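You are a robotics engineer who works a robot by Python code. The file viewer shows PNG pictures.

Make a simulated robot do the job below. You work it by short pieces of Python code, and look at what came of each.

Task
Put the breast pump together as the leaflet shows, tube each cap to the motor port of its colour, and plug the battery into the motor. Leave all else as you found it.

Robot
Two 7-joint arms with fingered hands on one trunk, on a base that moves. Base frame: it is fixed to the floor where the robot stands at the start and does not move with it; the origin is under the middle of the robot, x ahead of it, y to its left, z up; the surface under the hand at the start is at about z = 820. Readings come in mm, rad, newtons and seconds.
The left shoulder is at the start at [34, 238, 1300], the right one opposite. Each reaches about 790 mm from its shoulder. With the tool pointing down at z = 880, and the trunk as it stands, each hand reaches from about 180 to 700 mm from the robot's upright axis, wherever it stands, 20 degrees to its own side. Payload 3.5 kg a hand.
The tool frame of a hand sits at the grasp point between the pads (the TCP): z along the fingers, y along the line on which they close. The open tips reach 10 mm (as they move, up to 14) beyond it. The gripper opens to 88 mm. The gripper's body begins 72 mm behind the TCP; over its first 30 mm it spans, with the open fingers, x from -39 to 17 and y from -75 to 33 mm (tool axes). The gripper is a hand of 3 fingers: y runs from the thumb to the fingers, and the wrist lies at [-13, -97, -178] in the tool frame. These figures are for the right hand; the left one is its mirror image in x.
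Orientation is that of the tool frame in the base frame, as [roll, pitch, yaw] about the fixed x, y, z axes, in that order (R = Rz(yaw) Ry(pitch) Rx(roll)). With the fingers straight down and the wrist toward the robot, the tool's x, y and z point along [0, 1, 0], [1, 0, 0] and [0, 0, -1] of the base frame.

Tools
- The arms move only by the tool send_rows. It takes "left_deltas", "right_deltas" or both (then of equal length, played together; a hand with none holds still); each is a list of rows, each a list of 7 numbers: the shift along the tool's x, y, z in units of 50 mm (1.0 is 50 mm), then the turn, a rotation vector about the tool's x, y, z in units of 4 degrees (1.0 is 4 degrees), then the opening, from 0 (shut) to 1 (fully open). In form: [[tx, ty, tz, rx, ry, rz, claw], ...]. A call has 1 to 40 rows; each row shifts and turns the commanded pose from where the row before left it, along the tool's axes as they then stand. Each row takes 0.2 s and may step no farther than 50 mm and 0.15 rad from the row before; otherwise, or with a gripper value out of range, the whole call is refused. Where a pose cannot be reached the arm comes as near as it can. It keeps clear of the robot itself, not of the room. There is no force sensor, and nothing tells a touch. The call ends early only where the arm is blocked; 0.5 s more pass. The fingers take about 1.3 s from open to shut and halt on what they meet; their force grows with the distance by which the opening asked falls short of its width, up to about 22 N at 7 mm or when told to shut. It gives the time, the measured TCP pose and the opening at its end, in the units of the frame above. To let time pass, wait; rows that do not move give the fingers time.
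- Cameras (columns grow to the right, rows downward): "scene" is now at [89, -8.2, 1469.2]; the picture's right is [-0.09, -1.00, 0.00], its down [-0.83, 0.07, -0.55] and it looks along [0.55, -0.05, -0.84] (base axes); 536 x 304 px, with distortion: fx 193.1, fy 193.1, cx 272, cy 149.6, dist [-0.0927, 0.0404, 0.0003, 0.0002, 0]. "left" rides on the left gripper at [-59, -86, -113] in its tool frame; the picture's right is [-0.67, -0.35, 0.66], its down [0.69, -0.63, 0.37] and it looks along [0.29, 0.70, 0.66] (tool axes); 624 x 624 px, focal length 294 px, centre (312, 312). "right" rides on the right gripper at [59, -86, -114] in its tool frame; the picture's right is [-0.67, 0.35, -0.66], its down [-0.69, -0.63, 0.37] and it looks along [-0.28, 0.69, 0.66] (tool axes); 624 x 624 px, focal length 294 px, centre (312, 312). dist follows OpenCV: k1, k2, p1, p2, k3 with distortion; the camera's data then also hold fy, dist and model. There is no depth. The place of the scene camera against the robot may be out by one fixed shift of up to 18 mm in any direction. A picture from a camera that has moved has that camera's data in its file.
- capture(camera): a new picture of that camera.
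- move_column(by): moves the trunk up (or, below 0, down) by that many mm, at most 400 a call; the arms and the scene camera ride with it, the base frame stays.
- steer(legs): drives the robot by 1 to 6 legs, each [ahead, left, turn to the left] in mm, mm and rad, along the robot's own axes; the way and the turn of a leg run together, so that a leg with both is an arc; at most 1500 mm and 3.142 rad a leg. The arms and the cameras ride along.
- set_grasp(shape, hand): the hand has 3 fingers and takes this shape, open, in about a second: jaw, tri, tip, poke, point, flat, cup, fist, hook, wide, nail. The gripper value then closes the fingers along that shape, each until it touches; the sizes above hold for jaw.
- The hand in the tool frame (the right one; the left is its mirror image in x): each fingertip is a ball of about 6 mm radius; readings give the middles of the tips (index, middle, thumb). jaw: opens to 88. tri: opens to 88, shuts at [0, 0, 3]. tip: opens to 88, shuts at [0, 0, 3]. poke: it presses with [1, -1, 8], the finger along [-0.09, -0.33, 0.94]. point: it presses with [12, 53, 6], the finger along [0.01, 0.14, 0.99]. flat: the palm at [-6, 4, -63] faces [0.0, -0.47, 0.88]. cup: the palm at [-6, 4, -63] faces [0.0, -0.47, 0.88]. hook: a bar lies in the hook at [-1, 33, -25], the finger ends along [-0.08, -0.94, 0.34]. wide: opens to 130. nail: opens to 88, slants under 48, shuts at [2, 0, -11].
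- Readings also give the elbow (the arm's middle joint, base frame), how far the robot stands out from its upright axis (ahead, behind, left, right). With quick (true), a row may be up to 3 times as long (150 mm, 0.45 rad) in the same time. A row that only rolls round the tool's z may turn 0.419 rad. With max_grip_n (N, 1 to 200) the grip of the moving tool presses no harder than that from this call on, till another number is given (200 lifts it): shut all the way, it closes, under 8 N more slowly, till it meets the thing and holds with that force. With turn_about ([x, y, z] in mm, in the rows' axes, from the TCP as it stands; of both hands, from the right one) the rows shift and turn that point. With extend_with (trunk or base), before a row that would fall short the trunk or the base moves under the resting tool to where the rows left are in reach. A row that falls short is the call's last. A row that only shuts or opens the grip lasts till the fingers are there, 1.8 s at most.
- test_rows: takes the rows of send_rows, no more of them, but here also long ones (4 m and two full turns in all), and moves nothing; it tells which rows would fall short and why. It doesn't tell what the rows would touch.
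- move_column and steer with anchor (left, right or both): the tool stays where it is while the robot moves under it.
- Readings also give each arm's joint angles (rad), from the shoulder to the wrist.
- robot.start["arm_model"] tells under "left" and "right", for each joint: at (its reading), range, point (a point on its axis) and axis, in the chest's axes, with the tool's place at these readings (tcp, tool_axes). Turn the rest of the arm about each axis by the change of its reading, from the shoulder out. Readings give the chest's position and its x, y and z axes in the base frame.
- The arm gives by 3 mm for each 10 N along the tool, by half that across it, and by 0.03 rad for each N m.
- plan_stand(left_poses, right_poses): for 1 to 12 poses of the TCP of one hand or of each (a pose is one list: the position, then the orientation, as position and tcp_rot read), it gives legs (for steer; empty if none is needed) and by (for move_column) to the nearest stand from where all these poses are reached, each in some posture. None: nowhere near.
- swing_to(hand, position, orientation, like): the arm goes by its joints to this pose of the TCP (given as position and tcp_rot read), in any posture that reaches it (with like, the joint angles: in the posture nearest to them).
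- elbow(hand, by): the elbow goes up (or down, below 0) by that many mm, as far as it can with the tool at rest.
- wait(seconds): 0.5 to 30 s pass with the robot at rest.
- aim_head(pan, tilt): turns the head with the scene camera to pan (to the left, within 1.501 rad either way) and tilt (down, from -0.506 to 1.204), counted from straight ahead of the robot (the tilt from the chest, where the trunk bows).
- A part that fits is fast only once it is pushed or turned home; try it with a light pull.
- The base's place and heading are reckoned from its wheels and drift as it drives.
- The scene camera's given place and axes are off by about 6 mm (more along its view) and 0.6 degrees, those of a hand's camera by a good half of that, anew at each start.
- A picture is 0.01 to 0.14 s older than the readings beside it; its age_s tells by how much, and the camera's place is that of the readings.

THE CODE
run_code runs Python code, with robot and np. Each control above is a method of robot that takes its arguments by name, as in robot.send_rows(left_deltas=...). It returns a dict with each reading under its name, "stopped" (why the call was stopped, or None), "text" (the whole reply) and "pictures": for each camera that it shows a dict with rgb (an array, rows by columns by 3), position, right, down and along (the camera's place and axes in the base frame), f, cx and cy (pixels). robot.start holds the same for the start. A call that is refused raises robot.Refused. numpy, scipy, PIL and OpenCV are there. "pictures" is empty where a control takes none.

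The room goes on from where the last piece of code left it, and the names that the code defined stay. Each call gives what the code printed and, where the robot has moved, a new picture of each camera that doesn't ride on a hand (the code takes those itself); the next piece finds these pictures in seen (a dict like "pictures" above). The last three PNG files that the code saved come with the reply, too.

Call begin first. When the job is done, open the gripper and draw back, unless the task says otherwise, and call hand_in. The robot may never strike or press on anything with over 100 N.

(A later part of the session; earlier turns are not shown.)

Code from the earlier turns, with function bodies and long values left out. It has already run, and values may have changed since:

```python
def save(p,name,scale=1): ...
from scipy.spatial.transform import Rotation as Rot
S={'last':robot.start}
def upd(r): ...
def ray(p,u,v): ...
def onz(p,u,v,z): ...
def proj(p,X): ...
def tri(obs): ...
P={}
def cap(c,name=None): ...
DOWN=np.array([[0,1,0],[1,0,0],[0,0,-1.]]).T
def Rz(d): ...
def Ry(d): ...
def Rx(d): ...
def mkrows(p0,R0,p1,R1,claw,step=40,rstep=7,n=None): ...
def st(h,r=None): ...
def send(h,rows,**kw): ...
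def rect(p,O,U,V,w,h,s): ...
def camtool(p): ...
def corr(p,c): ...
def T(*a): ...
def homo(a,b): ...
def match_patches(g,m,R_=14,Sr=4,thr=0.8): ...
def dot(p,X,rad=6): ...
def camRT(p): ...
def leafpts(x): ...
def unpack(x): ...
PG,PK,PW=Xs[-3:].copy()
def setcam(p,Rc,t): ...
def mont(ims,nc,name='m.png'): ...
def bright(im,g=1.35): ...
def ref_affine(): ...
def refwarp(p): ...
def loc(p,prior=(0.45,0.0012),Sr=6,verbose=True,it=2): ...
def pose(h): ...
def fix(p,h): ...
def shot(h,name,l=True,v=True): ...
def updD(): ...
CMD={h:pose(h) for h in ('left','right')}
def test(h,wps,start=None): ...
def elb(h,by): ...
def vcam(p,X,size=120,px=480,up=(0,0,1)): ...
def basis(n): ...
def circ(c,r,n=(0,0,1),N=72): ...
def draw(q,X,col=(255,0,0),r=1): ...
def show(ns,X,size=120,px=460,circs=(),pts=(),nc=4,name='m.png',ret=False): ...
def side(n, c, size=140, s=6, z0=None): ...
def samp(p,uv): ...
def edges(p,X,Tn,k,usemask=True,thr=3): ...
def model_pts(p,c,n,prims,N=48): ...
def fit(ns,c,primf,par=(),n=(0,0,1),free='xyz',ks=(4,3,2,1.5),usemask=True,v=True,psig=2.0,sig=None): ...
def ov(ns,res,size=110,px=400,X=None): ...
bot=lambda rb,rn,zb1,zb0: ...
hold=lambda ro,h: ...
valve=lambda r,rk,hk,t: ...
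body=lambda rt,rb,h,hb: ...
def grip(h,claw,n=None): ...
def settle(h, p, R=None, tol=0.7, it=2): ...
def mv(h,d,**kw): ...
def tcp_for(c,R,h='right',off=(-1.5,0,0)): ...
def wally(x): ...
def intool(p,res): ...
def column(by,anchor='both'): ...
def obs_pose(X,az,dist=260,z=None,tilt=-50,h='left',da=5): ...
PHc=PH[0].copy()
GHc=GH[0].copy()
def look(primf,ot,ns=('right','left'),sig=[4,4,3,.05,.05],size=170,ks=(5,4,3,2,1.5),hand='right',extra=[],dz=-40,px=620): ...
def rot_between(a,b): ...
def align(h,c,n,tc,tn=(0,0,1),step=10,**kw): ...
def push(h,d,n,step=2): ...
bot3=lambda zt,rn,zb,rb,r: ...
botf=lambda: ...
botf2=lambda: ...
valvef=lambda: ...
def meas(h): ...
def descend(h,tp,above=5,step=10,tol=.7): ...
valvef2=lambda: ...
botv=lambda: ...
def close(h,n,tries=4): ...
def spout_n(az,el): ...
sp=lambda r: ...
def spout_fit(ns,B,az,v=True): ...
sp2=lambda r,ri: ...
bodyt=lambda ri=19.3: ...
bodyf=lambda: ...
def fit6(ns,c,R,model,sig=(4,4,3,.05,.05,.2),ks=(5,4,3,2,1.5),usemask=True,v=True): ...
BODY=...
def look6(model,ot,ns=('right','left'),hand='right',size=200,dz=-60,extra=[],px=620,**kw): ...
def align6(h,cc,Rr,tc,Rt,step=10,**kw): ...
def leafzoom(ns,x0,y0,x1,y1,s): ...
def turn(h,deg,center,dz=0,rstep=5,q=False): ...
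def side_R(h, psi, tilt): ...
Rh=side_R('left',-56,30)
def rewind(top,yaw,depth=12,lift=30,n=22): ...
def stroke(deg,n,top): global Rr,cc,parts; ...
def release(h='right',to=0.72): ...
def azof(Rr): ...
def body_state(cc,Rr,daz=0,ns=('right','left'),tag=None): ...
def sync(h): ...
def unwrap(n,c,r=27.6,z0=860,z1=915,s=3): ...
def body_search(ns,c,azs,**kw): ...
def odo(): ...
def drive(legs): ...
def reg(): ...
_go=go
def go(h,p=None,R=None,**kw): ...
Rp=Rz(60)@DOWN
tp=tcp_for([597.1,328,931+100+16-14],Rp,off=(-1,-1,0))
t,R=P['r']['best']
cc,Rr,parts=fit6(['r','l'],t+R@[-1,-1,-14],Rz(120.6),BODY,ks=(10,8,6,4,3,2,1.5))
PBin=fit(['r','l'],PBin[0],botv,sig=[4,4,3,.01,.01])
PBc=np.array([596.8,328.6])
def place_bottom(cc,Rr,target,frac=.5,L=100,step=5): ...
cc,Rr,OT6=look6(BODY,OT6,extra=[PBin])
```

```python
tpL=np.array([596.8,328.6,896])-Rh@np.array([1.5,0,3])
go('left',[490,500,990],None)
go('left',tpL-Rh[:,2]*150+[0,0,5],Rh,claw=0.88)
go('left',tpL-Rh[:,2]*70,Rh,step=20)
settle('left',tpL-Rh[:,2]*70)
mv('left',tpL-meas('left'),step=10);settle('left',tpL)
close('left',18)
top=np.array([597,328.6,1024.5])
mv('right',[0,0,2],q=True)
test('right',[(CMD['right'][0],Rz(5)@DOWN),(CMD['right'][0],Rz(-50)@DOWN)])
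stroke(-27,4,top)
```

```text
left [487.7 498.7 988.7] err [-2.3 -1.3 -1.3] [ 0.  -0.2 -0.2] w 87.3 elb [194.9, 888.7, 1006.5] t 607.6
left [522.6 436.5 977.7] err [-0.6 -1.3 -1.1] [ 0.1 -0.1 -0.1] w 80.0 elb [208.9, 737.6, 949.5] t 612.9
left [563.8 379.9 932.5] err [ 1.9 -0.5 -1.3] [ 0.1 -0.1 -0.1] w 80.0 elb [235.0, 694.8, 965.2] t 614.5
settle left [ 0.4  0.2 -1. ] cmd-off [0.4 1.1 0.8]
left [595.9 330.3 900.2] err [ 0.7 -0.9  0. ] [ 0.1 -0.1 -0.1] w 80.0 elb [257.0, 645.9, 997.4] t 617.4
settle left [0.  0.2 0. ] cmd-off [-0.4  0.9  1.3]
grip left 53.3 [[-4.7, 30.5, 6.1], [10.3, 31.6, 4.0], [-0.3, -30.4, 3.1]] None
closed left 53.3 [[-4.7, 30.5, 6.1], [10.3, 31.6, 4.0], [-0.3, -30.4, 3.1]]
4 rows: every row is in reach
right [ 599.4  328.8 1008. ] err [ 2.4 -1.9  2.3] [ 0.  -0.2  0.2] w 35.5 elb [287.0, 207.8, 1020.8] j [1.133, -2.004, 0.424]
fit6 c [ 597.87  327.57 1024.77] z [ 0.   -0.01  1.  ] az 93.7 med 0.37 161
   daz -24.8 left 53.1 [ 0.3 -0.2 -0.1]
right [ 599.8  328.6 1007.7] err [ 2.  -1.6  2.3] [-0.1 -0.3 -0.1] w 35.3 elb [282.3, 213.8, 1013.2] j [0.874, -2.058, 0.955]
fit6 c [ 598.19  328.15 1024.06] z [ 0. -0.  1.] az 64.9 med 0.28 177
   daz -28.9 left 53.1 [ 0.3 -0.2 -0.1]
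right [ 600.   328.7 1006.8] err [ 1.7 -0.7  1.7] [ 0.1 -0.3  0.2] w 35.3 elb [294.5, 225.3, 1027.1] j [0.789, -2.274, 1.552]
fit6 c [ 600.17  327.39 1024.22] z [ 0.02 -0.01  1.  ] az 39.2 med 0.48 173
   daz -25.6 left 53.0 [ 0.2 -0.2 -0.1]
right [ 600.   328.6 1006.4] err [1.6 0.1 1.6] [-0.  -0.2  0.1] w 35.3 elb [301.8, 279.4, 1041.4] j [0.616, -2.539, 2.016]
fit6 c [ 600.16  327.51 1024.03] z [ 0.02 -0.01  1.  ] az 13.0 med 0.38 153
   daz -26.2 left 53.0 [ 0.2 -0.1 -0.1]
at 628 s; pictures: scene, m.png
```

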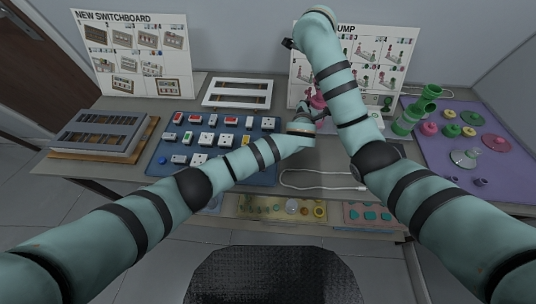

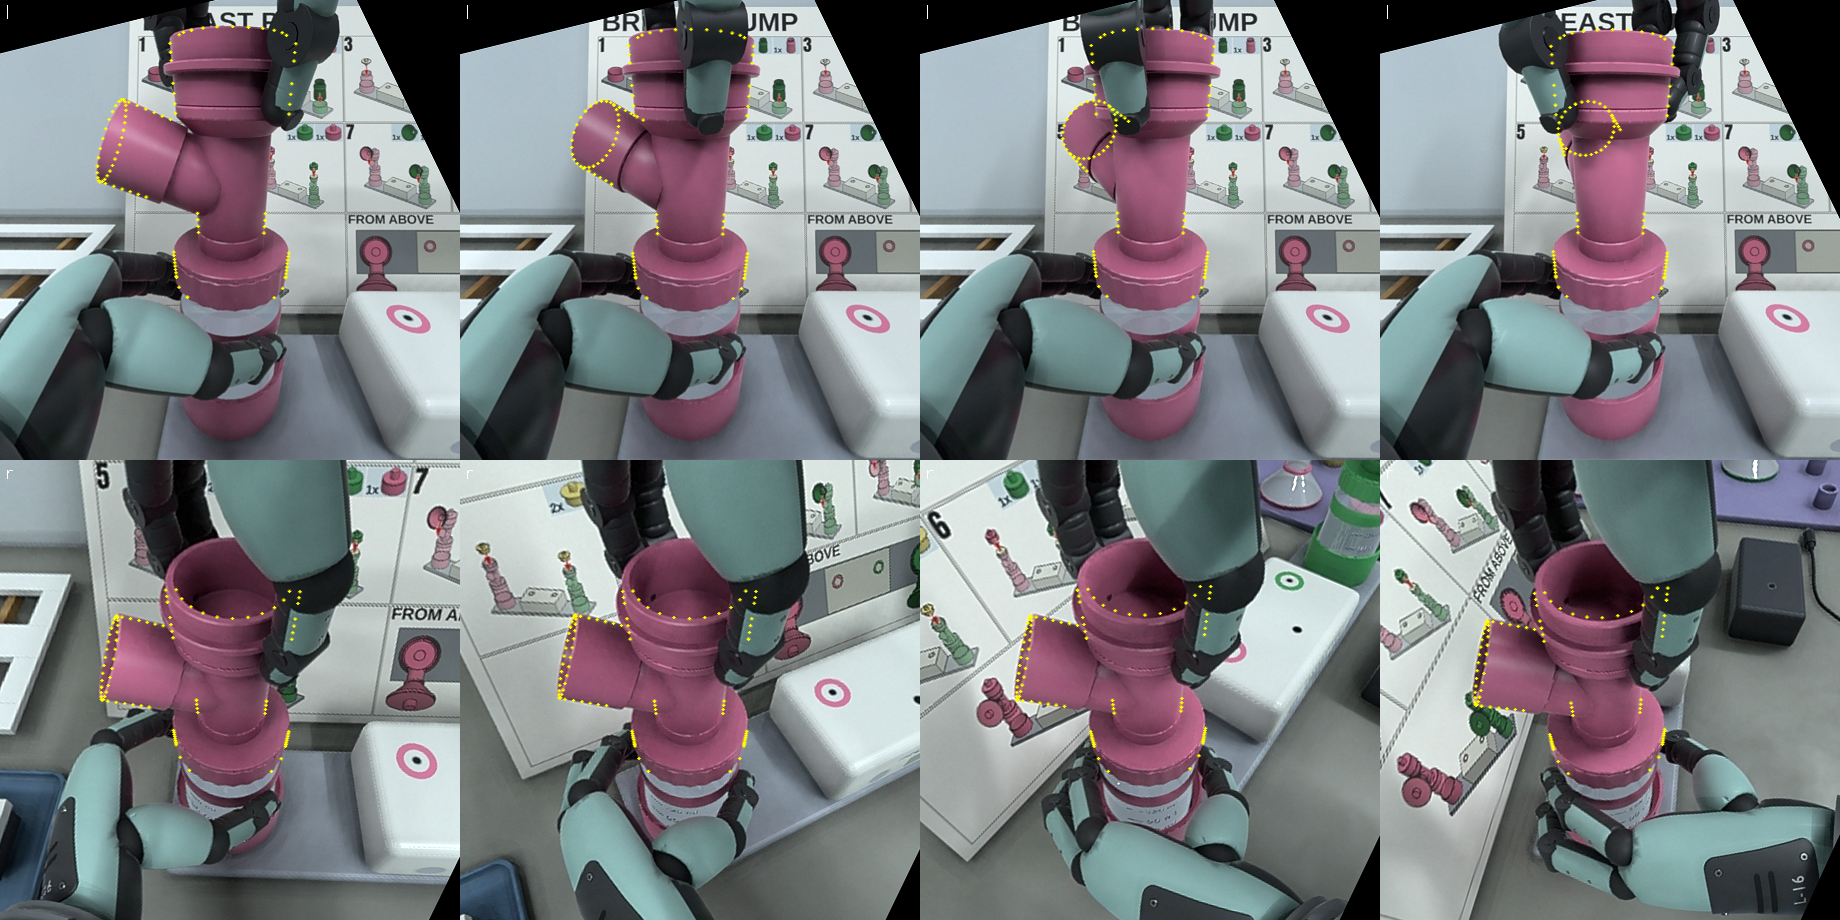

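```python
def rewind(yaw,n=15):
    global cc,Rr,parts
    release()
    p=CMD['right'][0].copy()
    go('right',[p[0],p[1],top[2]+28],step=15,q=True)
    Rs=Rz(yaw)@DOWN;tp=tcp_for(top-[0,0,12],Rs,off=(-1.3,-.5,0))
    go('right',[tp[0],tp[1],top[2]+28],Rs,q=True)
    shot('right','r',v=False);shot('left','l',v=False)
    cc,Rr,parts=fit6(['r','l'],top,Rz(azof(Rr)),BODY,ks=(14,10,7,5,4,3,2,1.5),sig=(4,4,2,.02,.02,.3))
    c=cc.copy()
    if np.linalg.norm(c-top)>9: raise RuntimeError('off')
    descend('right',tcp_for((c*2+top)/3-[0,0,12],Rs,off=(-1.3,-.5,0)));close('right',n)
    mv('right',[0,0,-1.5],q=True)
top=np.array([597,328.6,1023.7])
rewind(100);stroke(-50,3,top)
top[2]=1022.2
rewind(85);stroke(-45,3,top)
```

```text
grip right 49.0 [[5.9, 30.3, 2.9], [-9.9, 30.7, 3.7], [-0.5, -32.3, 3.4]] None
grip right 64.3 [[4.8, 38.3, 3.2], [-9.6, 37.8, 3.6], [0.1, -39.1, 3.5]] None
fit6 c [ 599.15  329.81 1023.91] z [0.01 0.01 1.  ] az 13.4 med 0.4 116
descend err [ 0.3 -0.6 -0.7]
grip right 36.3 [[6.1, 24.1, 3.6], [-8.9, 24.2, 4.7], [-0.1, -26.4, 2.8]] None
closed right 36.3 [[6.1, 24.1, 3.6], [-8.9, 24.2, 4.7], [-0.1, -26.4, 2.8]]
right [ 597.6  330.7 1009.3] err [-0.6 -0.3 -0.7] [-0.  -0.3  0.2] w 36.2 elb [303.3, 170.7, 1049.2] j [1.468, -1.92, 0.208]
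fit6 c [ 600.05  328.68 1023.89] z [0.01 0.01 1.  ] az -35.3 med 0.33 109
   daz -48.6 left 53.1 [ 0.3 -0.1 -0.1]
right [ 601.   329.6 1009.9] err [ 1.2 -0.7  0.5] [ 0.1 -0.6 -0.1] w 36.2 elb [291.9, 198.7, 1026.2] j [0.934, -2.075, 1.147]
fit6 c [ 599.    327.6  1023.42] z [ 0.01 -0.02  1.  ] az -84.0 med 0.26 111
   daz -48.8 left 53.1 [ 0.3 -0.1 -0.1]
right [ 600.7  327.4 1009.1] err [ 0.5 -1.3  0.2] [-0.3 -0.2  0.1] w 36.1 elb [301.2, 277.0, 1045.2] j [0.705, -2.585, 2.112]
fit6 c [ 599.53  327.18 1023.4 ] z [ 0.01 -0.02  1.  ] az -132.3 med 0.41 125
   daz -48.3 left 53.1 [ 0.1 -0.2 -0.1]
grip right 50.1 [[4.0, 30.6, 4.1], [-9.1, 30.9, 4.2], [0.1, -31.7, 2.6]] None
grip right 63.1 [[5.3, 38.6, 4.1], [-9.4, 38.3, 2.7], [-0.4, -38.9, 1.6]] None
fit6 c [ 598.55  327.99 1021.96] z [-0. -0.  1.] az -132.6 med 0.35 181
descend err [-1.1  0.3 -0.1]
grip right 37.1 [[4.4, 23.9, 3.9], [-8.9, 25.0, 4.0], [-0.4, -25.7, 3.2]] None
closed right 37.1 [[4.4, 23.9, 3.9], [-8.9, 25.0, 4.0], [-0.4, -25.7, 3.2]]
right [ 596.9  328.9 1009.3] err [ 0.5 -0.9  2.4] [ 0.  -0.6 -0.4] w 36.6 elb [298.0, 165.0, 1039.6] j [1.354, -1.888, 0.4]
fit6 c [ 599.98  325.99 1022.01] z [ 0.02 -0.02  1.  ] az -177.7 med 0.27 183
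   daz -45.0 left 52.2 [ 0.3 -0.1 -0.2]
right [ 598.1  329.1 1008.6] err [0.4 0.1 2.2] [ 0.3 -0.2 -0.3] w 38.0 elb [291.2, 200.9, 1028.8] j [0.92, -2.121, 1.267]
fit6 c [ 598.27  325.57 1021.98] z [-0.01 -0.02  1.  ] az 135.6 med 0.46 158
   daz -46.7 left 52.5 [ 0.3 -0.1 -0.2]
right [ 597.5  328.5 1006.6] err [-0.6  1.   0.7] [-0.1 -0.4 -0.3] w 36.1 elb [301.4, 279.7, 1042.9] j [0.665, -2.576, 2.089]
fit6 c [ 596.68  325.55 1021.33] z [-0.   -0.02  1.  ] az 91.4 med 0.46 136
   daz -44.2 left 52.8 [ 0.4 -0.2 -0.1]
at 675 s; pictures: scene, m.png
```

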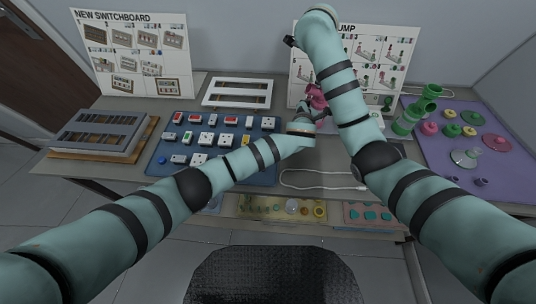

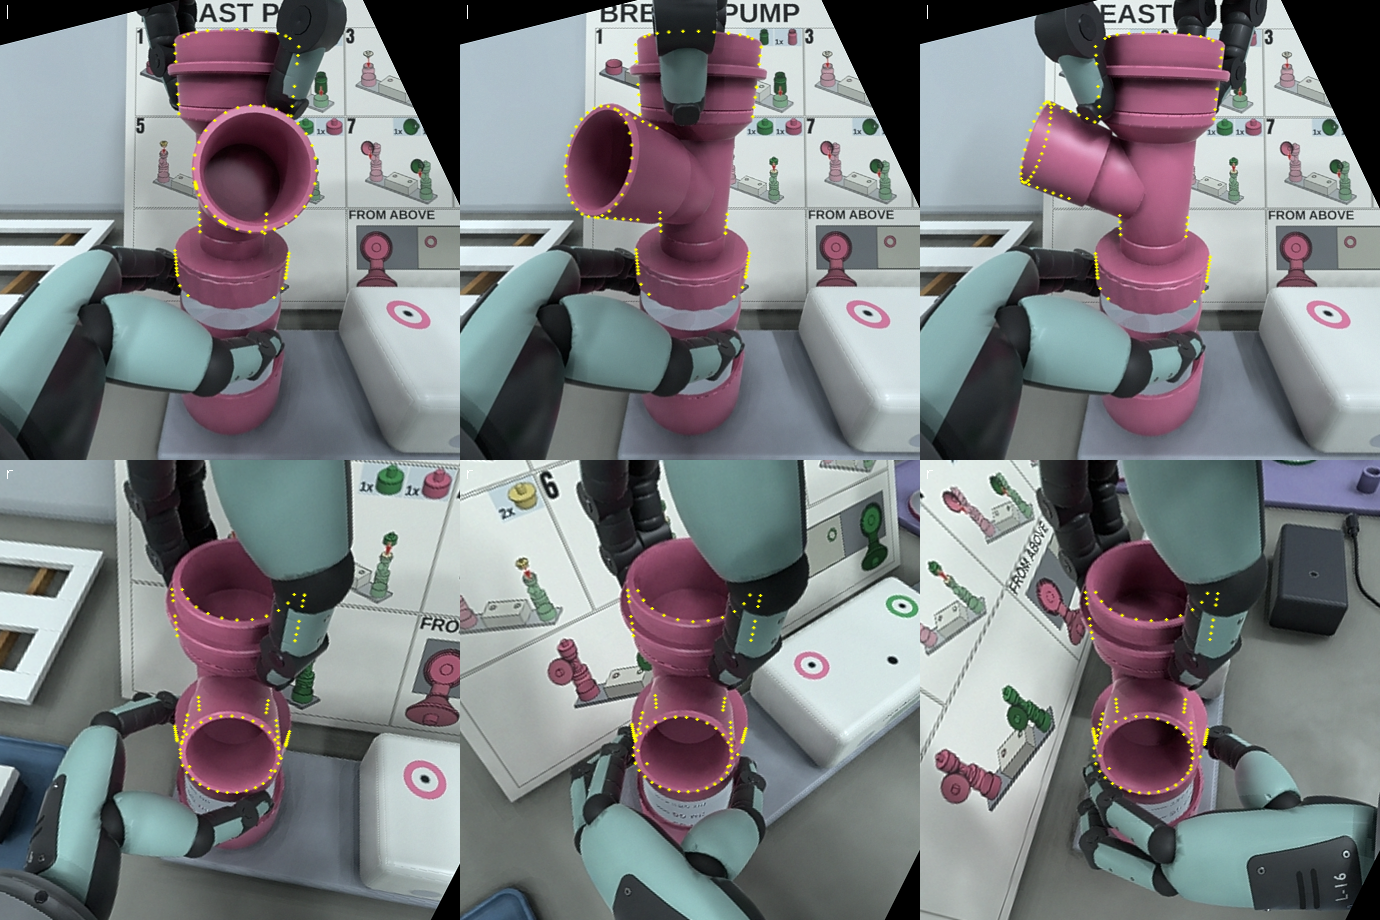

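```python
top[2]=1021
rewind(48);stroke(-48,2,top)
top[2]=1020
rewind(85,n=22);stroke(-25,4,top)
```

```text
grip right 51.8 [[4.6, 31.2, 4.0], [-9.2, 30.7, 2.6], [0.4, -32.3, 2.4]] None
grip right 64.2 [[5.3, 36.6, 3.4], [-9.2, 37.1, 2.7], [0.2, -37.6, 3.1]] None
fit6 c [ 600.54  327.65 1020.99] z [ 0.01 -0.01  1.  ] az 94.6 med 0.43 185
descend err [ 0.3 -0.4 -0.3]
grip right 37.1 [[6.0, 23.4, 3.2], [-9.8, 24.6, 2.8], [0.7, -26.5, 2.1]] None
closed right 36.8 [[6.3, 23.6, 4.1], [-9.0, 23.6, 2.6], [0.7, -26.5, 2.1]]
right [ 601.8  329.9 1007.5] err [1.1 1.5 1.1] [ 0.1 -0.5 -0.1] w 36.7 elb [290.5, 194.2, 1028.2] j [0.942, -2.061, 1.157]
fit6 c [ 601.19  327.06 1021.08] z [ 0.02 -0.01  1.  ] az 47.1 med 0.43 164
   daz -47.6 left 51.6 [ 0.3  0.  -0.1]
right [ 602.2  327.3 1006.5] err [1.  0.5 0.6] [-0.2 -0.2 -0.2] w 36.5 elb [305.4, 270.7, 1041.2] j [0.684, -2.543, 2.058]
fit6 c [ 601.07  325.08 1021.85] z [ 0.02 -0.02  1.  ] az 1.9 med 0.53 151
   daz -45.2 left 51.7 [ 0.1 -0.1 -0. ]
grip right 52.1 [[5.2, 31.5, 4.8], [-9.4, 31.1, 3.4], [-0.8, -31.3, 3.0]] None
grip right 63.9 [[4.5, 37.3, 3.5], [-8.9, 37.7, 2.1], [0.4, -38.6, 3.1]] None
fit6 c [ 602.32  327.86 1019.86] z [0.02 0.   1.  ] az 3.4 med 0.25 115
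descend err [-0.3  0.7  1.1]
grip right 34.8 [[4.9, 23.5, 3.3], [-10.3, 23.6, 3.0], [-0.2, -25.3, 2.5]] None
closed right 34.8 [[4.9, 23.5, 3.3], [-10.3, 23.6, 3.0], [-0.2, -25.3, 2.5]]
right [ 600.7  329.7 1006.5] err [1.7 0.4 2.2] [ 0.5 -0.2 -0.4] w 36.4 elb [308.5, 171.6, 1055.8] j [1.576, -1.955, 0.035]
fit6 c [ 603.03  327.42 1020.59] z [ 0.03 -0.    1.  ] az -22.8 med 0.36 117
   daz -26.2 left 51.2 [ 0.2  0.  -0.1]
right [ 601.6  329.  1007.2] err [ 1.7 -0.3  3.1] [ 0.3 -0.4 -0.6] w 34.7 elb [296.2, 173.0, 1038.1] j [1.278, -1.888, 0.471]
fit6 c [ 602.8   326.41 1020.15] z [ 0.04 -0.01  1.  ] az -48.4 med 0.25 122
   daz -25.6 left 51.2 [ 0.3 -0.1 -0.1]
right [ 601.6  328.7 1007. ] err [ 0.9 -0.2  3.2] [ 0.2 -0.3  0.2] w 34.3 elb [290.8, 186.0, 1028.6] j [1.025, -1.983, 0.944]
fit6 c [ 601.5   325.53 1020.05] z [ 0.04 -0.03  1.  ] az -67.1 med 0.31 117
   daz -18.7 left 51.4 [ 0.2  0.1 -0.2]
right [ 602.3  328.5 1005.9] err [1.1 0.3 2.4] [ 0.  -0.3 -0.2] w 26.1 elb [294.0, 221.3, 1022.1] j [0.791, -2.194, 1.398]
fit6 c [ 595.37  325.51 1020.39] z [-0.  0.  1.] az -89.3 med 0.44 80
   daz -22.2 left 51.4 [ 0.4 -0.4 -0.3]
at 716 s; pictures: scene, m.png
```

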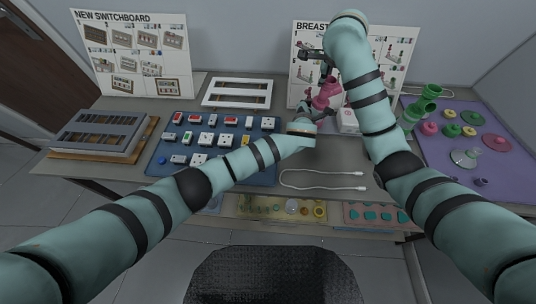

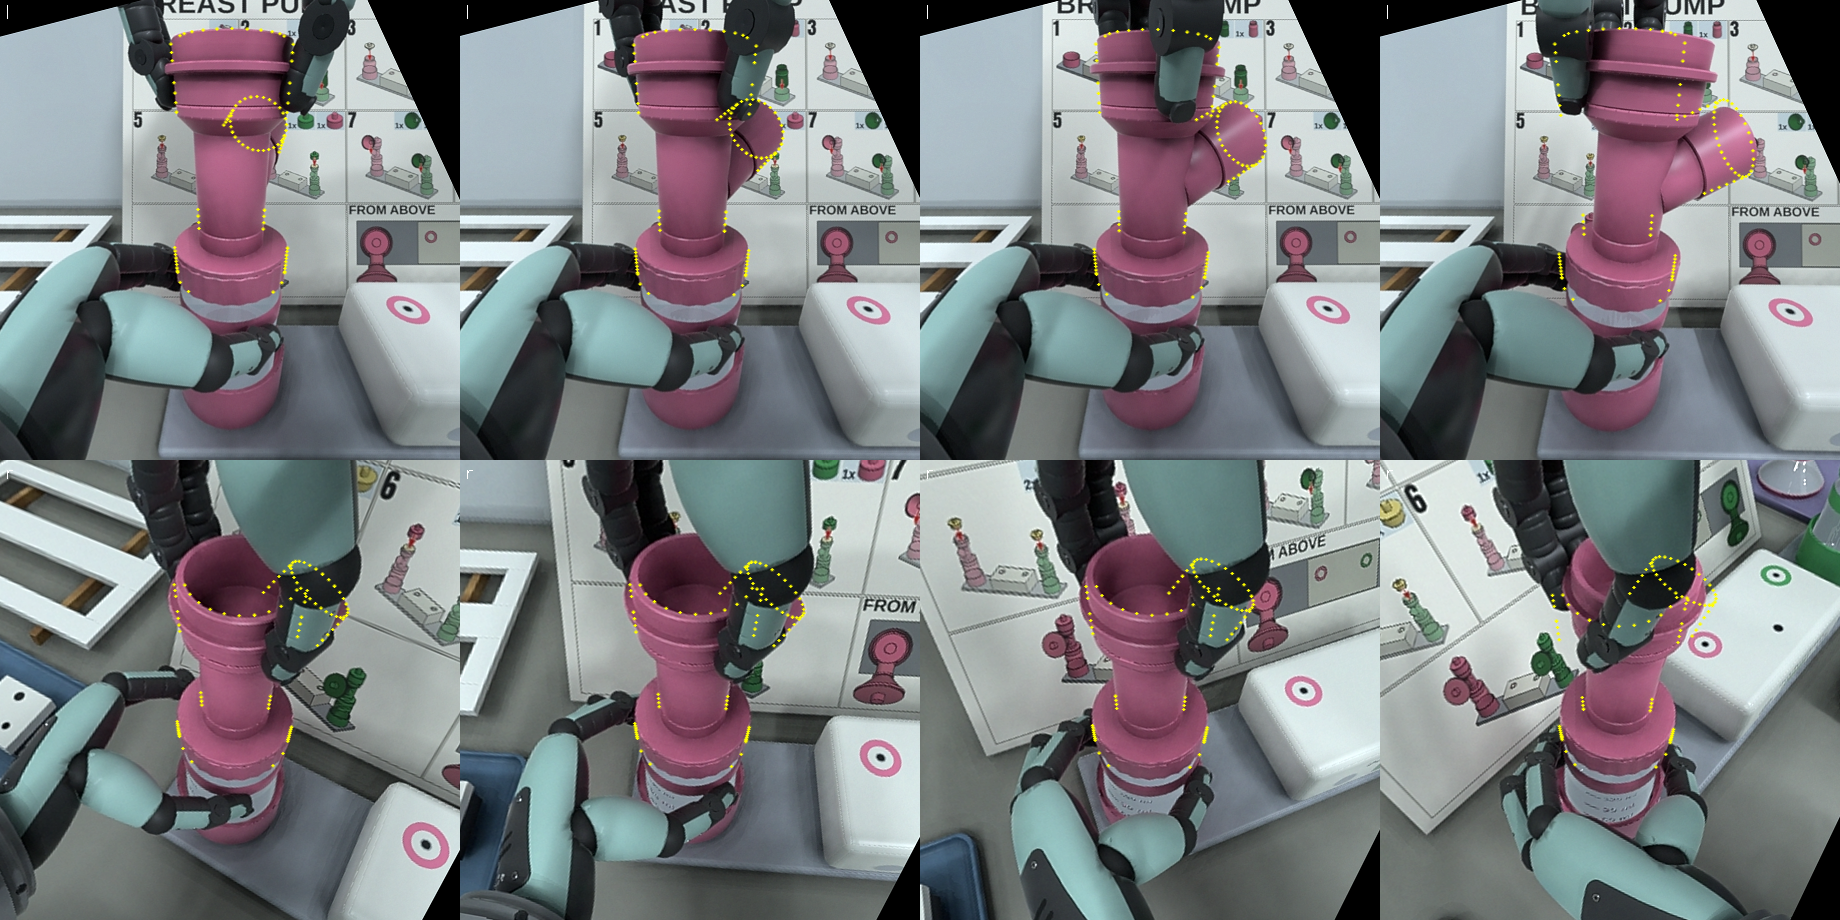

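```python
grip('right',0.5);grip('right',0.85)
release('left',0.88)
mv('right',[0,0,42],step=15)
mv('left',-Rh[:,2]*70,step=15)
go('right',[597,328,1052],Rz(20)@DOWN)
shot('right','r',v=False);shot('left','l',v=False)
top=np.array([597,328,1018.7])
cc,Rr,parts=body_search(['r','l'],top,[-95,-85,-75,-65])
PBin=fit(['r','l'],[597,328,927.5],botv,sig=[4,4,3,.01,.01]);print('gap',cc[2]-PBin[0][2])
mont(ov(['l','r'],parts+[PBin],px=620,size=200,X=top-[0,0,75]),2)
mont([unwrap(n,PBin[0]) for n in ['l','r']],1,'n.png')
```

```text
grip right 50.2 [[4.7, 27.6, 2.5], [-8.7, 27.9, 2.9], [-1.5, -28.6, -0.1]] None
grip right 75.7 [[4.5, 43.6, 2.0], [-8.8, 42.9, 3.0], [-0.1, -44.1, 3.0]] None
grip left 57.1 [[-5.1, 34.7, 2.8], [8.6, 35.0, 3.0], [-0.2, -36.2, 1.7]] None
grip left 74.2 [[-5.5, 43.6, 3.7], [9.3, 43.8, 3.0], [-0.1, -45.3, 1.4]] None
right [ 602.3  328.9 1046.7] err [1.1 0.7 1.2] [-0.  -0.1 -0.3] w 75.7 elb [311.2, 229.5, 1048.0] t 725.9
left [561.8 381.8 933.9] err [ 0.3  0.5 -1.2] [ 0.1  0.1 -0. ] w 74.2 elb [241.5, 703.4, 970.7] t 727.5
right [ 598.7  329.1 1053.9] err [1.7 1.1 1.9] [-0.1 -0.2 -0.4] w 75.7 elb [305.2, 183.8, 1056.5] t 728.9
fit6 c [ 598.33  330.14 1018.49] z [ 0.01 -0.    1.  ] az -69.5 med 0.24 164
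fit c [599.18 329.89 927.42] n [0.01 0.   1.  ] par [] med 0.24 140
gap 91.06643766765455
at 729 s; pictures: scene, m.png, n.png
```

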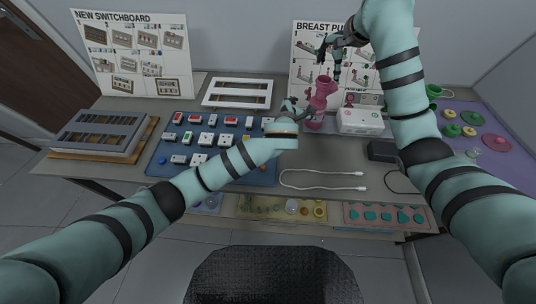

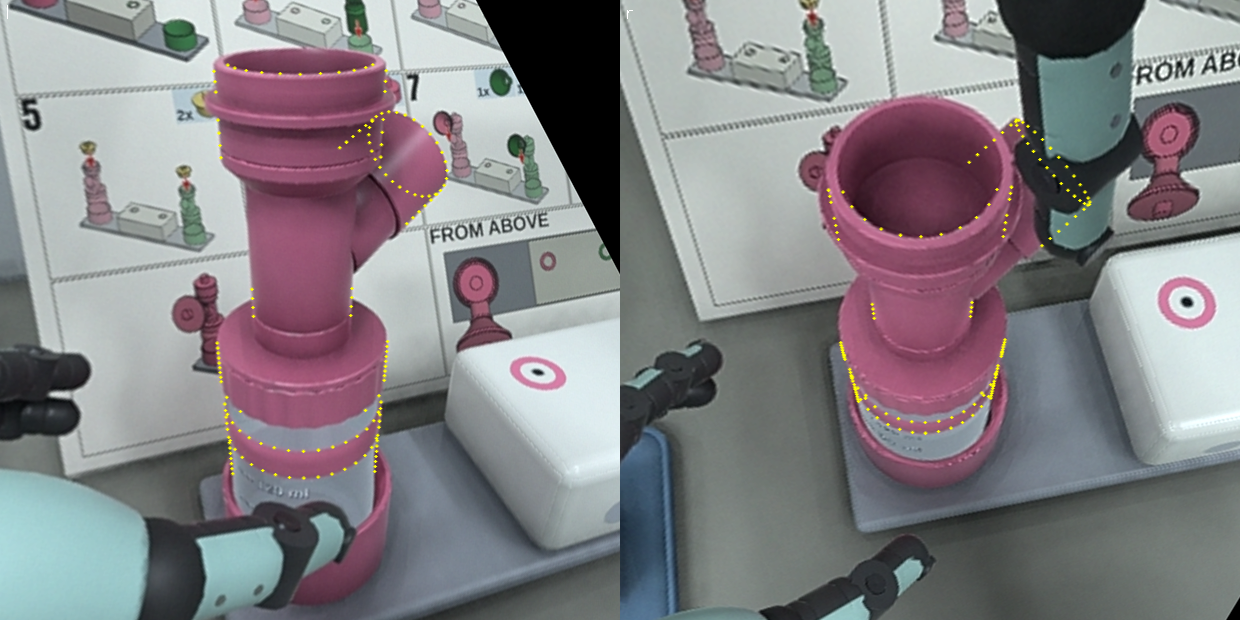

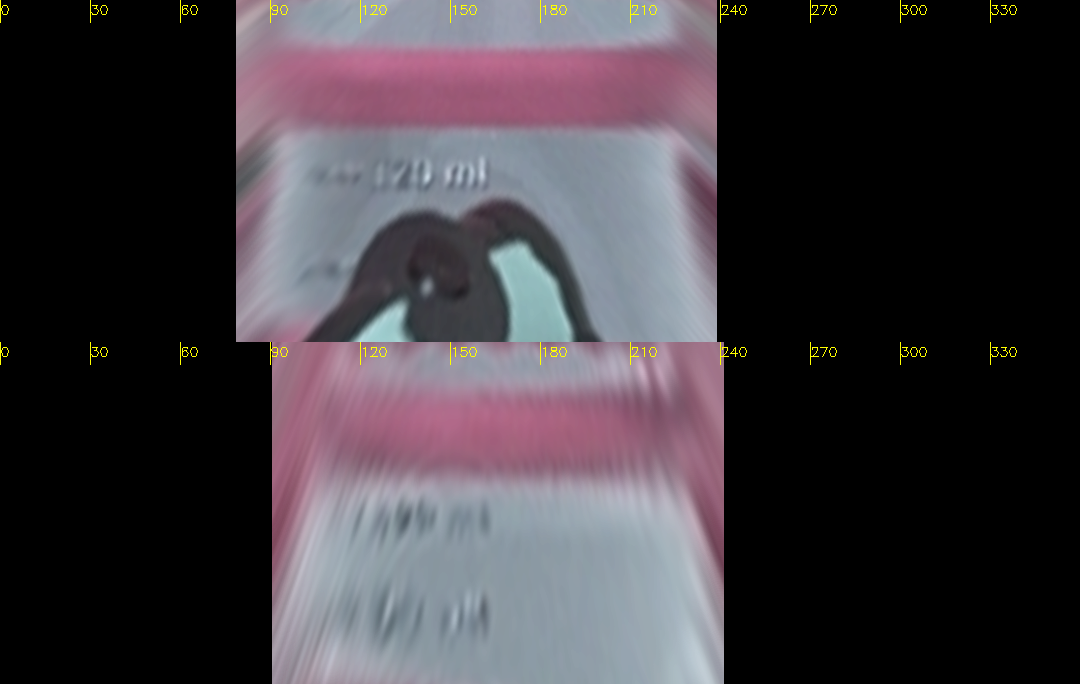

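```python
def tighten(c,yaw,n=4,deg=-8):
    global cc,Rr,parts
    tpL=np.array([c[0],c[1],896])-Rh@np.array([1.5,0,3])
    mv('left',tpL-meas('left'),step=10);settle('left',tpL)
    Rs=Rz(yaw)@DOWN;tp=tcp_for(c-[0,0,12],Rs,off=(-1.3,-1,0))
    go('right',[tp[0],tp[1],c[2]+28],Rs,claw=0.72)
    descend('right',tp);close('right',22)
    close('left',22)
    cen=CMD['right'][0]+CMD['right'][1]@np.array([-1.3,-1.5,0])
    for i in range(n):
        turn('right',deg,cen);print('   left',S['last']['left_width'],np.round(np.degrees(Rot.from_matrix(pose('left')[1]@CMD['left'][1].T).as_rotvec()),1))
        shot('right','r',v=False);shot('left','l',v=False);a=azof(Rr);cc,Rr,parts=body_search(['r','l'],c,[a-8,a])
        if S['last']['right_width']<31: break
def relax(c):
    global cc,Rr,parts
    release('left',0.88)
    mv('right',[0,0,-2],q=True)
    release();mv('right',[0,0,45],step=15)
    mv('left',-Rh[:,2]*75,step=15)
    shot('right','r',v=False);shot('left','l',v=False);a=azof(Rr)
    cc,Rr,parts=body_search(['r','l'],c,[a-24,a-16,a-8,a,a+8])
    B=fit(['r','l'],[c[0],c[1],927.5],botv,sig=[4,4,3,.01,.01]);print('gap',cc[2]-B[0][2])
    mont(ov(['l','r'],parts+[B],px=620,size=200,X=c-[0,0,75]),2)
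    mont([unwrap(n,B[0]) for n in ['l','r']],1,'n.png');return B
top=np.array([598.6,330,1018.5])
tighten(top,60)
PBin=relax(top)
```

```text
left [597.  331.2 897.8] err [-0.   0.  -1.3] [ 0.1 -0.1 -0. ] w 74.2 elb [261.3, 646.2, 999.1] t 730.8
settle left [0.3 1.  0.9] cmd-off [0.4 0.8 1.8]
right [ 599.1  333.3 1049.2] err [1.2 1.8 2.7] [ 0.1  0.1 -0.1] w 63.9 elb [323.5, 178.6, 1079.1] t 733.4
descend err [-0.   1.   0.6]
grip right 34.6 [[5.3, 24.2, 3.0], [-9.4, 24.3, 2.7], [0.4, -24.6, 1.8]] None
closed right 34.6 [[5.3, 24.2, 3.0], [-9.4, 24.3, 2.7], [0.4, -24.6, 1.8]]
grip left 47.4 [[-5.3, 27.0, 3.0], [10.0, 28.2, 3.1], [-0.6, -33.5, 3.3]] None
closed left 47.3 [[-5.3, 27.0, 3.0], [10.0, 28.2, 3.1], [-0.6, -33.5, 3.3]]
right [ 596.7  330.8 1005.5] err [0.2 0.5 1.6] [ 0.6 -0.5  0.1] w 34.1 elb [300.9, 182.6, 1045.9] j [1.459, -1.962, 0.162]
   left 46.9 [ 0.3 -0.  -0.2]
fit6 c [ 600.86  329.95 1019.54] z [0.01 0.02 1.  ] az -72.1 med 0.27 103
right [ 598.9  332.4 1007.2] err [2.2 2.2 3.3] [ 0.3 -0.4  0.2] w 34.1 elb [296.5, 185.3, 1038.3] j [1.365, -1.934, 0.297]
   left 44.6 [-0.   0.3 -0.7]
fit6 c [ 599.97  329.98 1019.  ] z [-0.01  0.02  1.  ] az -73.9 med 0.26 103
right [ 599.1  331.9 1007.7] err [2.1 1.8 3.8] [ 0.1 -0.4  0.7] w 33.9 elb [294.3, 181.5, 1032.4] j [1.281, -1.925, 0.428]
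   left 44.8 [ 0.1  0.4 -1. ]
fit6 c [ 600.28  330.29 1019.64] z [0.   0.03 1.  ] az -81.3 med 0.28 102
right [ 601.5  331.9 1006.3] err [4.2 1.8 2.4] [ 0.4 -0.1 -0.4] w 21.4 elb [293.5, 184.4, 1033.5] j [1.183, -1.932, 0.599]
   left 43.0 [ 0.6 -0.4 -0.3]
fit6 c [ 599.13  329.6  1018.71] z [ 0.01 -0.01  1.  ] az -82.5 med 0.34 55
grip left 58.7 [[-5.0, 33.4, 3.8], [9.4, 34.9, 3.7], [1.1, -37.9, 1.8]] None
grip left 79.0 [[-4.9, 43.4, 4.1], [10.5, 43.7, 4.8], [-0.4, -45.2, 3.0]] None
grip right 15.1 [[5.4, 13.2, 4.2], [-9.2, 13.7, 2.3], [-2.6, -17.0, 3.1]] None
grip right 65.8 [[4.8, 36.7, 4.6], [-9.8, 36.9, 4.6], [4.5, -45.3, -1.5]] None
right [ 599.8  334.1 1048.9] err [2.5 4.  2. ] [ 0.1  0.  -0.5] w 64.2 elb [308.2, 187.9, 1052.3] t 754.7
left [562.9 387.7 937.1] err [ 1.3  1.5 -1. ] [0.1 0.  0.1] w 77.3 elb [239.4, 708.2, 972.0] t 756.3
fit6 c [ 597.5   328.66 1017.21] z [-0.04 -0.    1.  ] az -106.7 med 0.43 86
fit c [600.74 328.92 923.04] n [0.   0.01 1.  ] par [] med 0.35 57
gap 94.16791616428782
at 756 s; pictures: scene, m.png, n.png
```

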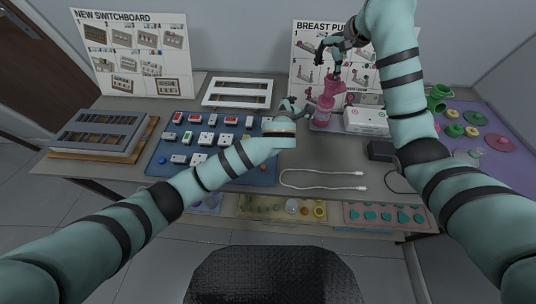

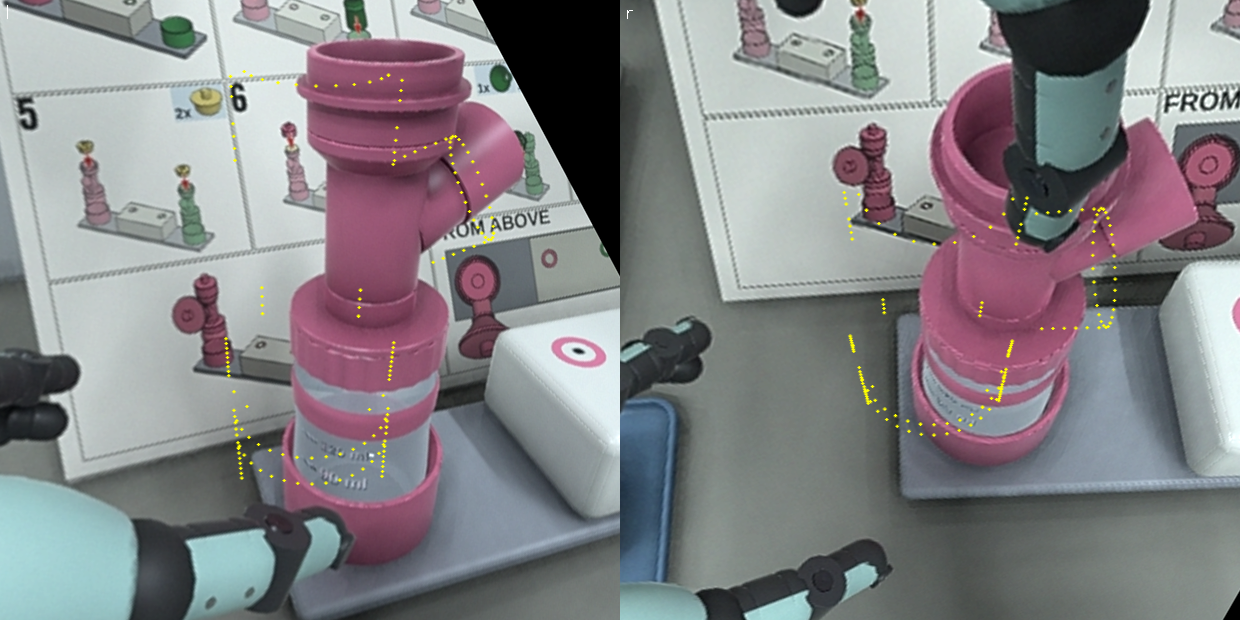

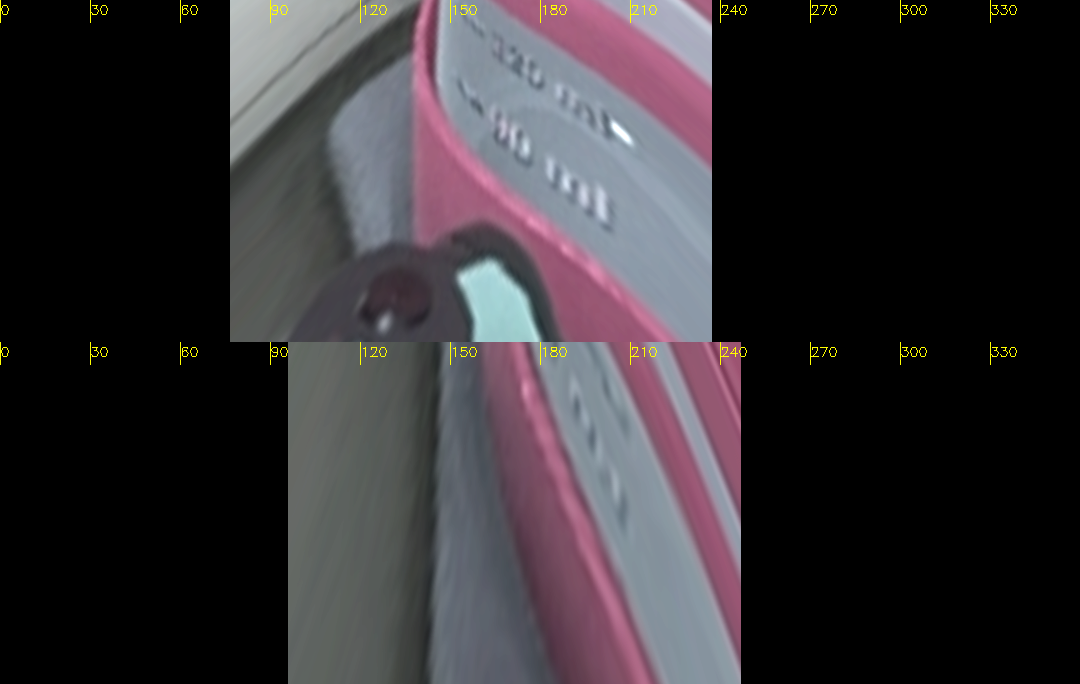

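```python
mv('right',[-20,0,40],step=15)
go('right',[540,200,1100],Rz(10)@DOWN)
shot('right','r');shot('left','l')
p=cap('scene');save(p,'scene.png',3)
mont([bright(P['r']['rgb']),bright(P['l']['rgb'],1.2)],2)
```

```text
right [ 579.7  333.  1086.8] err [ 2.4  3.  -0.1] [ 0.2 -0.1 -0.4] w 63.9 elb [315.3, 182.6, 1063.2] t 757.3
right [ 539.2  201.6 1101.8] err [-0.8  1.6  1.8] [-0.2 -0.3 -0.4] w 63.9 elb [280.5, 100.2, 1057.9] t 758.7
loc 79 dt [-0.13 -0.42 -0.36] dr [-0.08  0.07  0.05] rms 0.027
loc 79 dt [ 0.03 -0.14 -0.81] dr [ 0.04 -0.08  0.09] rms 0.024
at 759 s; pictures: scene, scene.png, m.png
```

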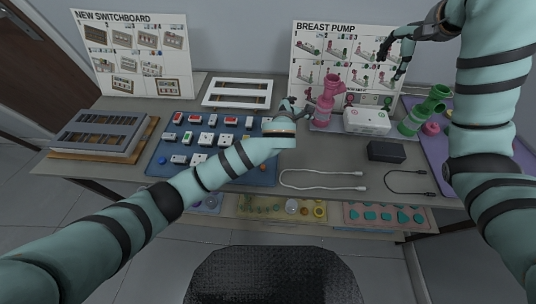

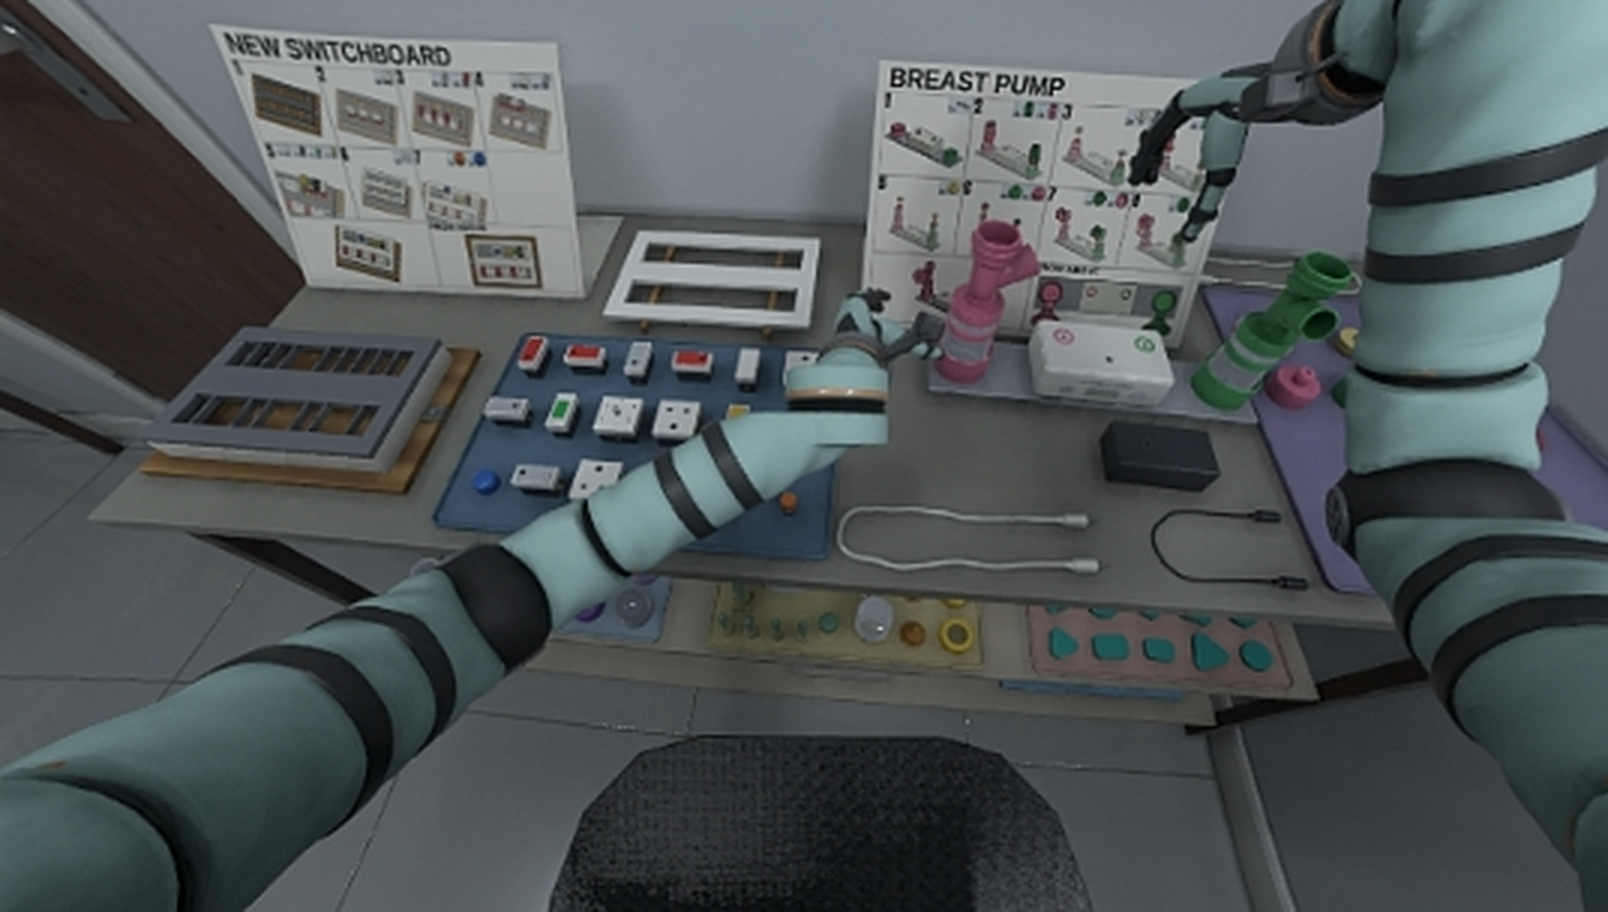

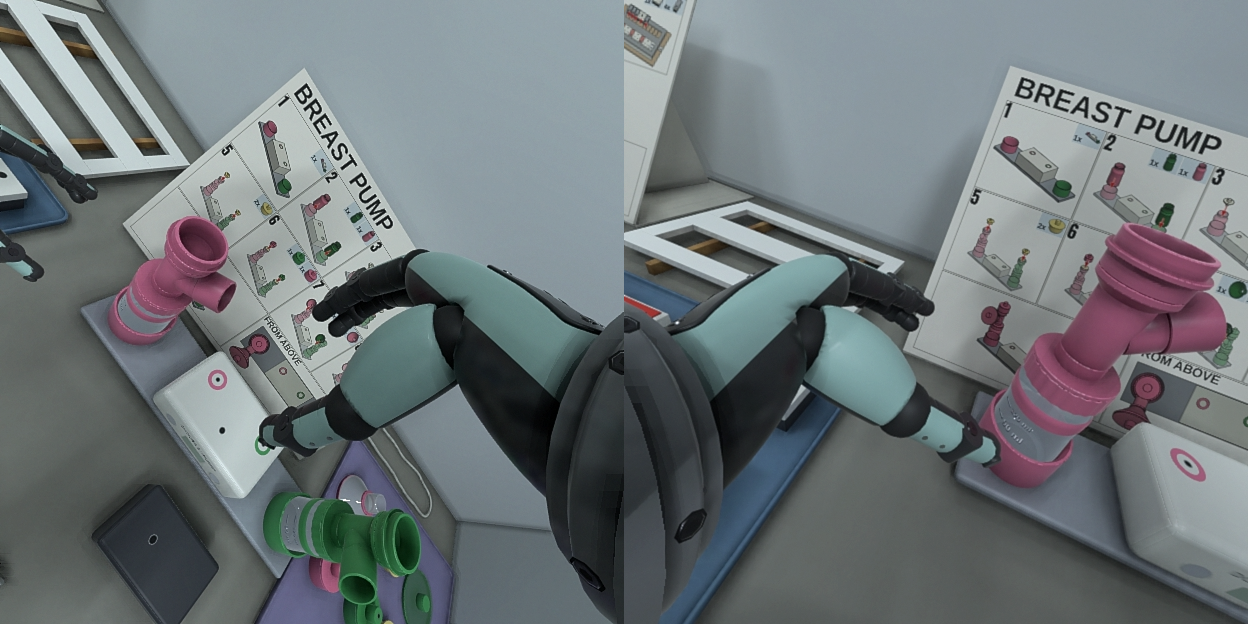

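```python
def base_pose(ns):
    # from the three motor ports
    out=[]
    return out
X=[onz(P['r'],u,v,881.37) for u,v in [(262,447),(218,380),(222,430)]];print(X,PG,PK,PW)
go('right',[530,130,1100],Rz(35)@DOWN);shot('right','r2')
def dots(ns,guess):
    out=[]
    for g in guess:
        o=[(P[n],*d) for n in ns for d in [dot(P[n],g)] if d is not None]
        out.append(np.mean([onz(*a,881.37) for a in o],0) if o else np.full(3,np.nan))
    return np.array(out)
B0=np.array([PG,PK,PW])
def rigid2(A,B):
    ok=~np.isnan(B[:,0]);A=A[ok];B=B[ok];a=A-A.mean(0);b=B-B.mean(0)
    th=np.arctan2((a[:,0]*b[:,1]-a[:,1]*b[:,0]).sum(),(a[:,:2]*b[:,:2]).sum());Rm=Rz(np.degrees(th));t=B.mean(0)-Rm@A.mean(0);return Rm,t,np.degrees(th)
Rm,t,th=rigid2(B0[1:],np.array(X[1:]));g=B0@Rm.T+t
Bn=dots(['r','r2','l'],g);print(Bn);Rm,t,th=rigid2(B0,Bn);print(th,Rm@GHc+t,Rm@PHc+t)
PH2=fit(['r','r2','l'],Rm@PHc+t,lambda:hold(33,35.7)[1:],free='xy');GH2=fit(['r','r2'],Rm@GHc+t,lambda:hold(33,35.7)[1:],free='xy')
cc,Rr,parts=body_search(['r','r2','l'],PH2[0]+[0,0,151.5],[-90,-82,-74,-66,-58])
PBin=fit(['r','r2','l'],PH2[0]+[0,0,60.5],botv,sig=[4,4,3,.01,.01]);print('gap',cc[2]-PBin[0][2])
cg,Rg_,pg=body_search(['r','r2'],GH2[0]+[0,0,151.5],[160,166,174])
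mont(ov(['r','r2','l'],parts+[PH2,PBin],px=460,size=240,X=cc-[0,0,90])+ov(['r','r2'],pg+[GH2],px=460,size=260,X=cg-[0,0,110]),3)
mont([unwrap(n,PBin[0]) for n in ['l']],1,'n.png')
```

```text
[array([592.29,  93.48, 881.37]), array([605.94, 189.18, 881.37]), array([571.23, 145.62, 881.37])] [593.8  119.87 881.39] [600.87 215.72 881.35] [567.33 170.01 881.38]
right [ 527.9  131.8 1103.2] err [-2.1  1.8  3.2] [ 0.3 -0.1  0. ] w 63.9 elb [260.4, 66.4, 1068.1] t 760.0
loc 71 dt [ 0.15 -1.45 -0.  ] dr [-0.07  0.   -0.03] rms 0.033
[[595.81  94.89 881.37]
 [606.12 190.36 881.37]
 [571.04 145.83 881.37]]
-1.9415880553508702 [571.77 -15.37 867.07] [606.23 303.19 866.95]
fit c [606.38 303.12 866.95] n [0. 0. 1.] par [] med 0.2 114
fit c [571.87 -15.54 867.07] n [-0. -0.  1.] par [] med 0.01 86
fit6 c [ 606.56  303.42 1018.27] z [ 0.01 -0.    1.  ] az -81.6 med 0.27 336
fit c [606.67 303.79 927.74] n [0. 0. 1.] par [] med 0.22 223
gap 90.52594331496607
fit6 c [ 571.    -14.   1019.37] z [-0.01  0.    1.  ] az 172.6 med 0.42 207
at 760 s; pictures: scene, m.png, n.png
```

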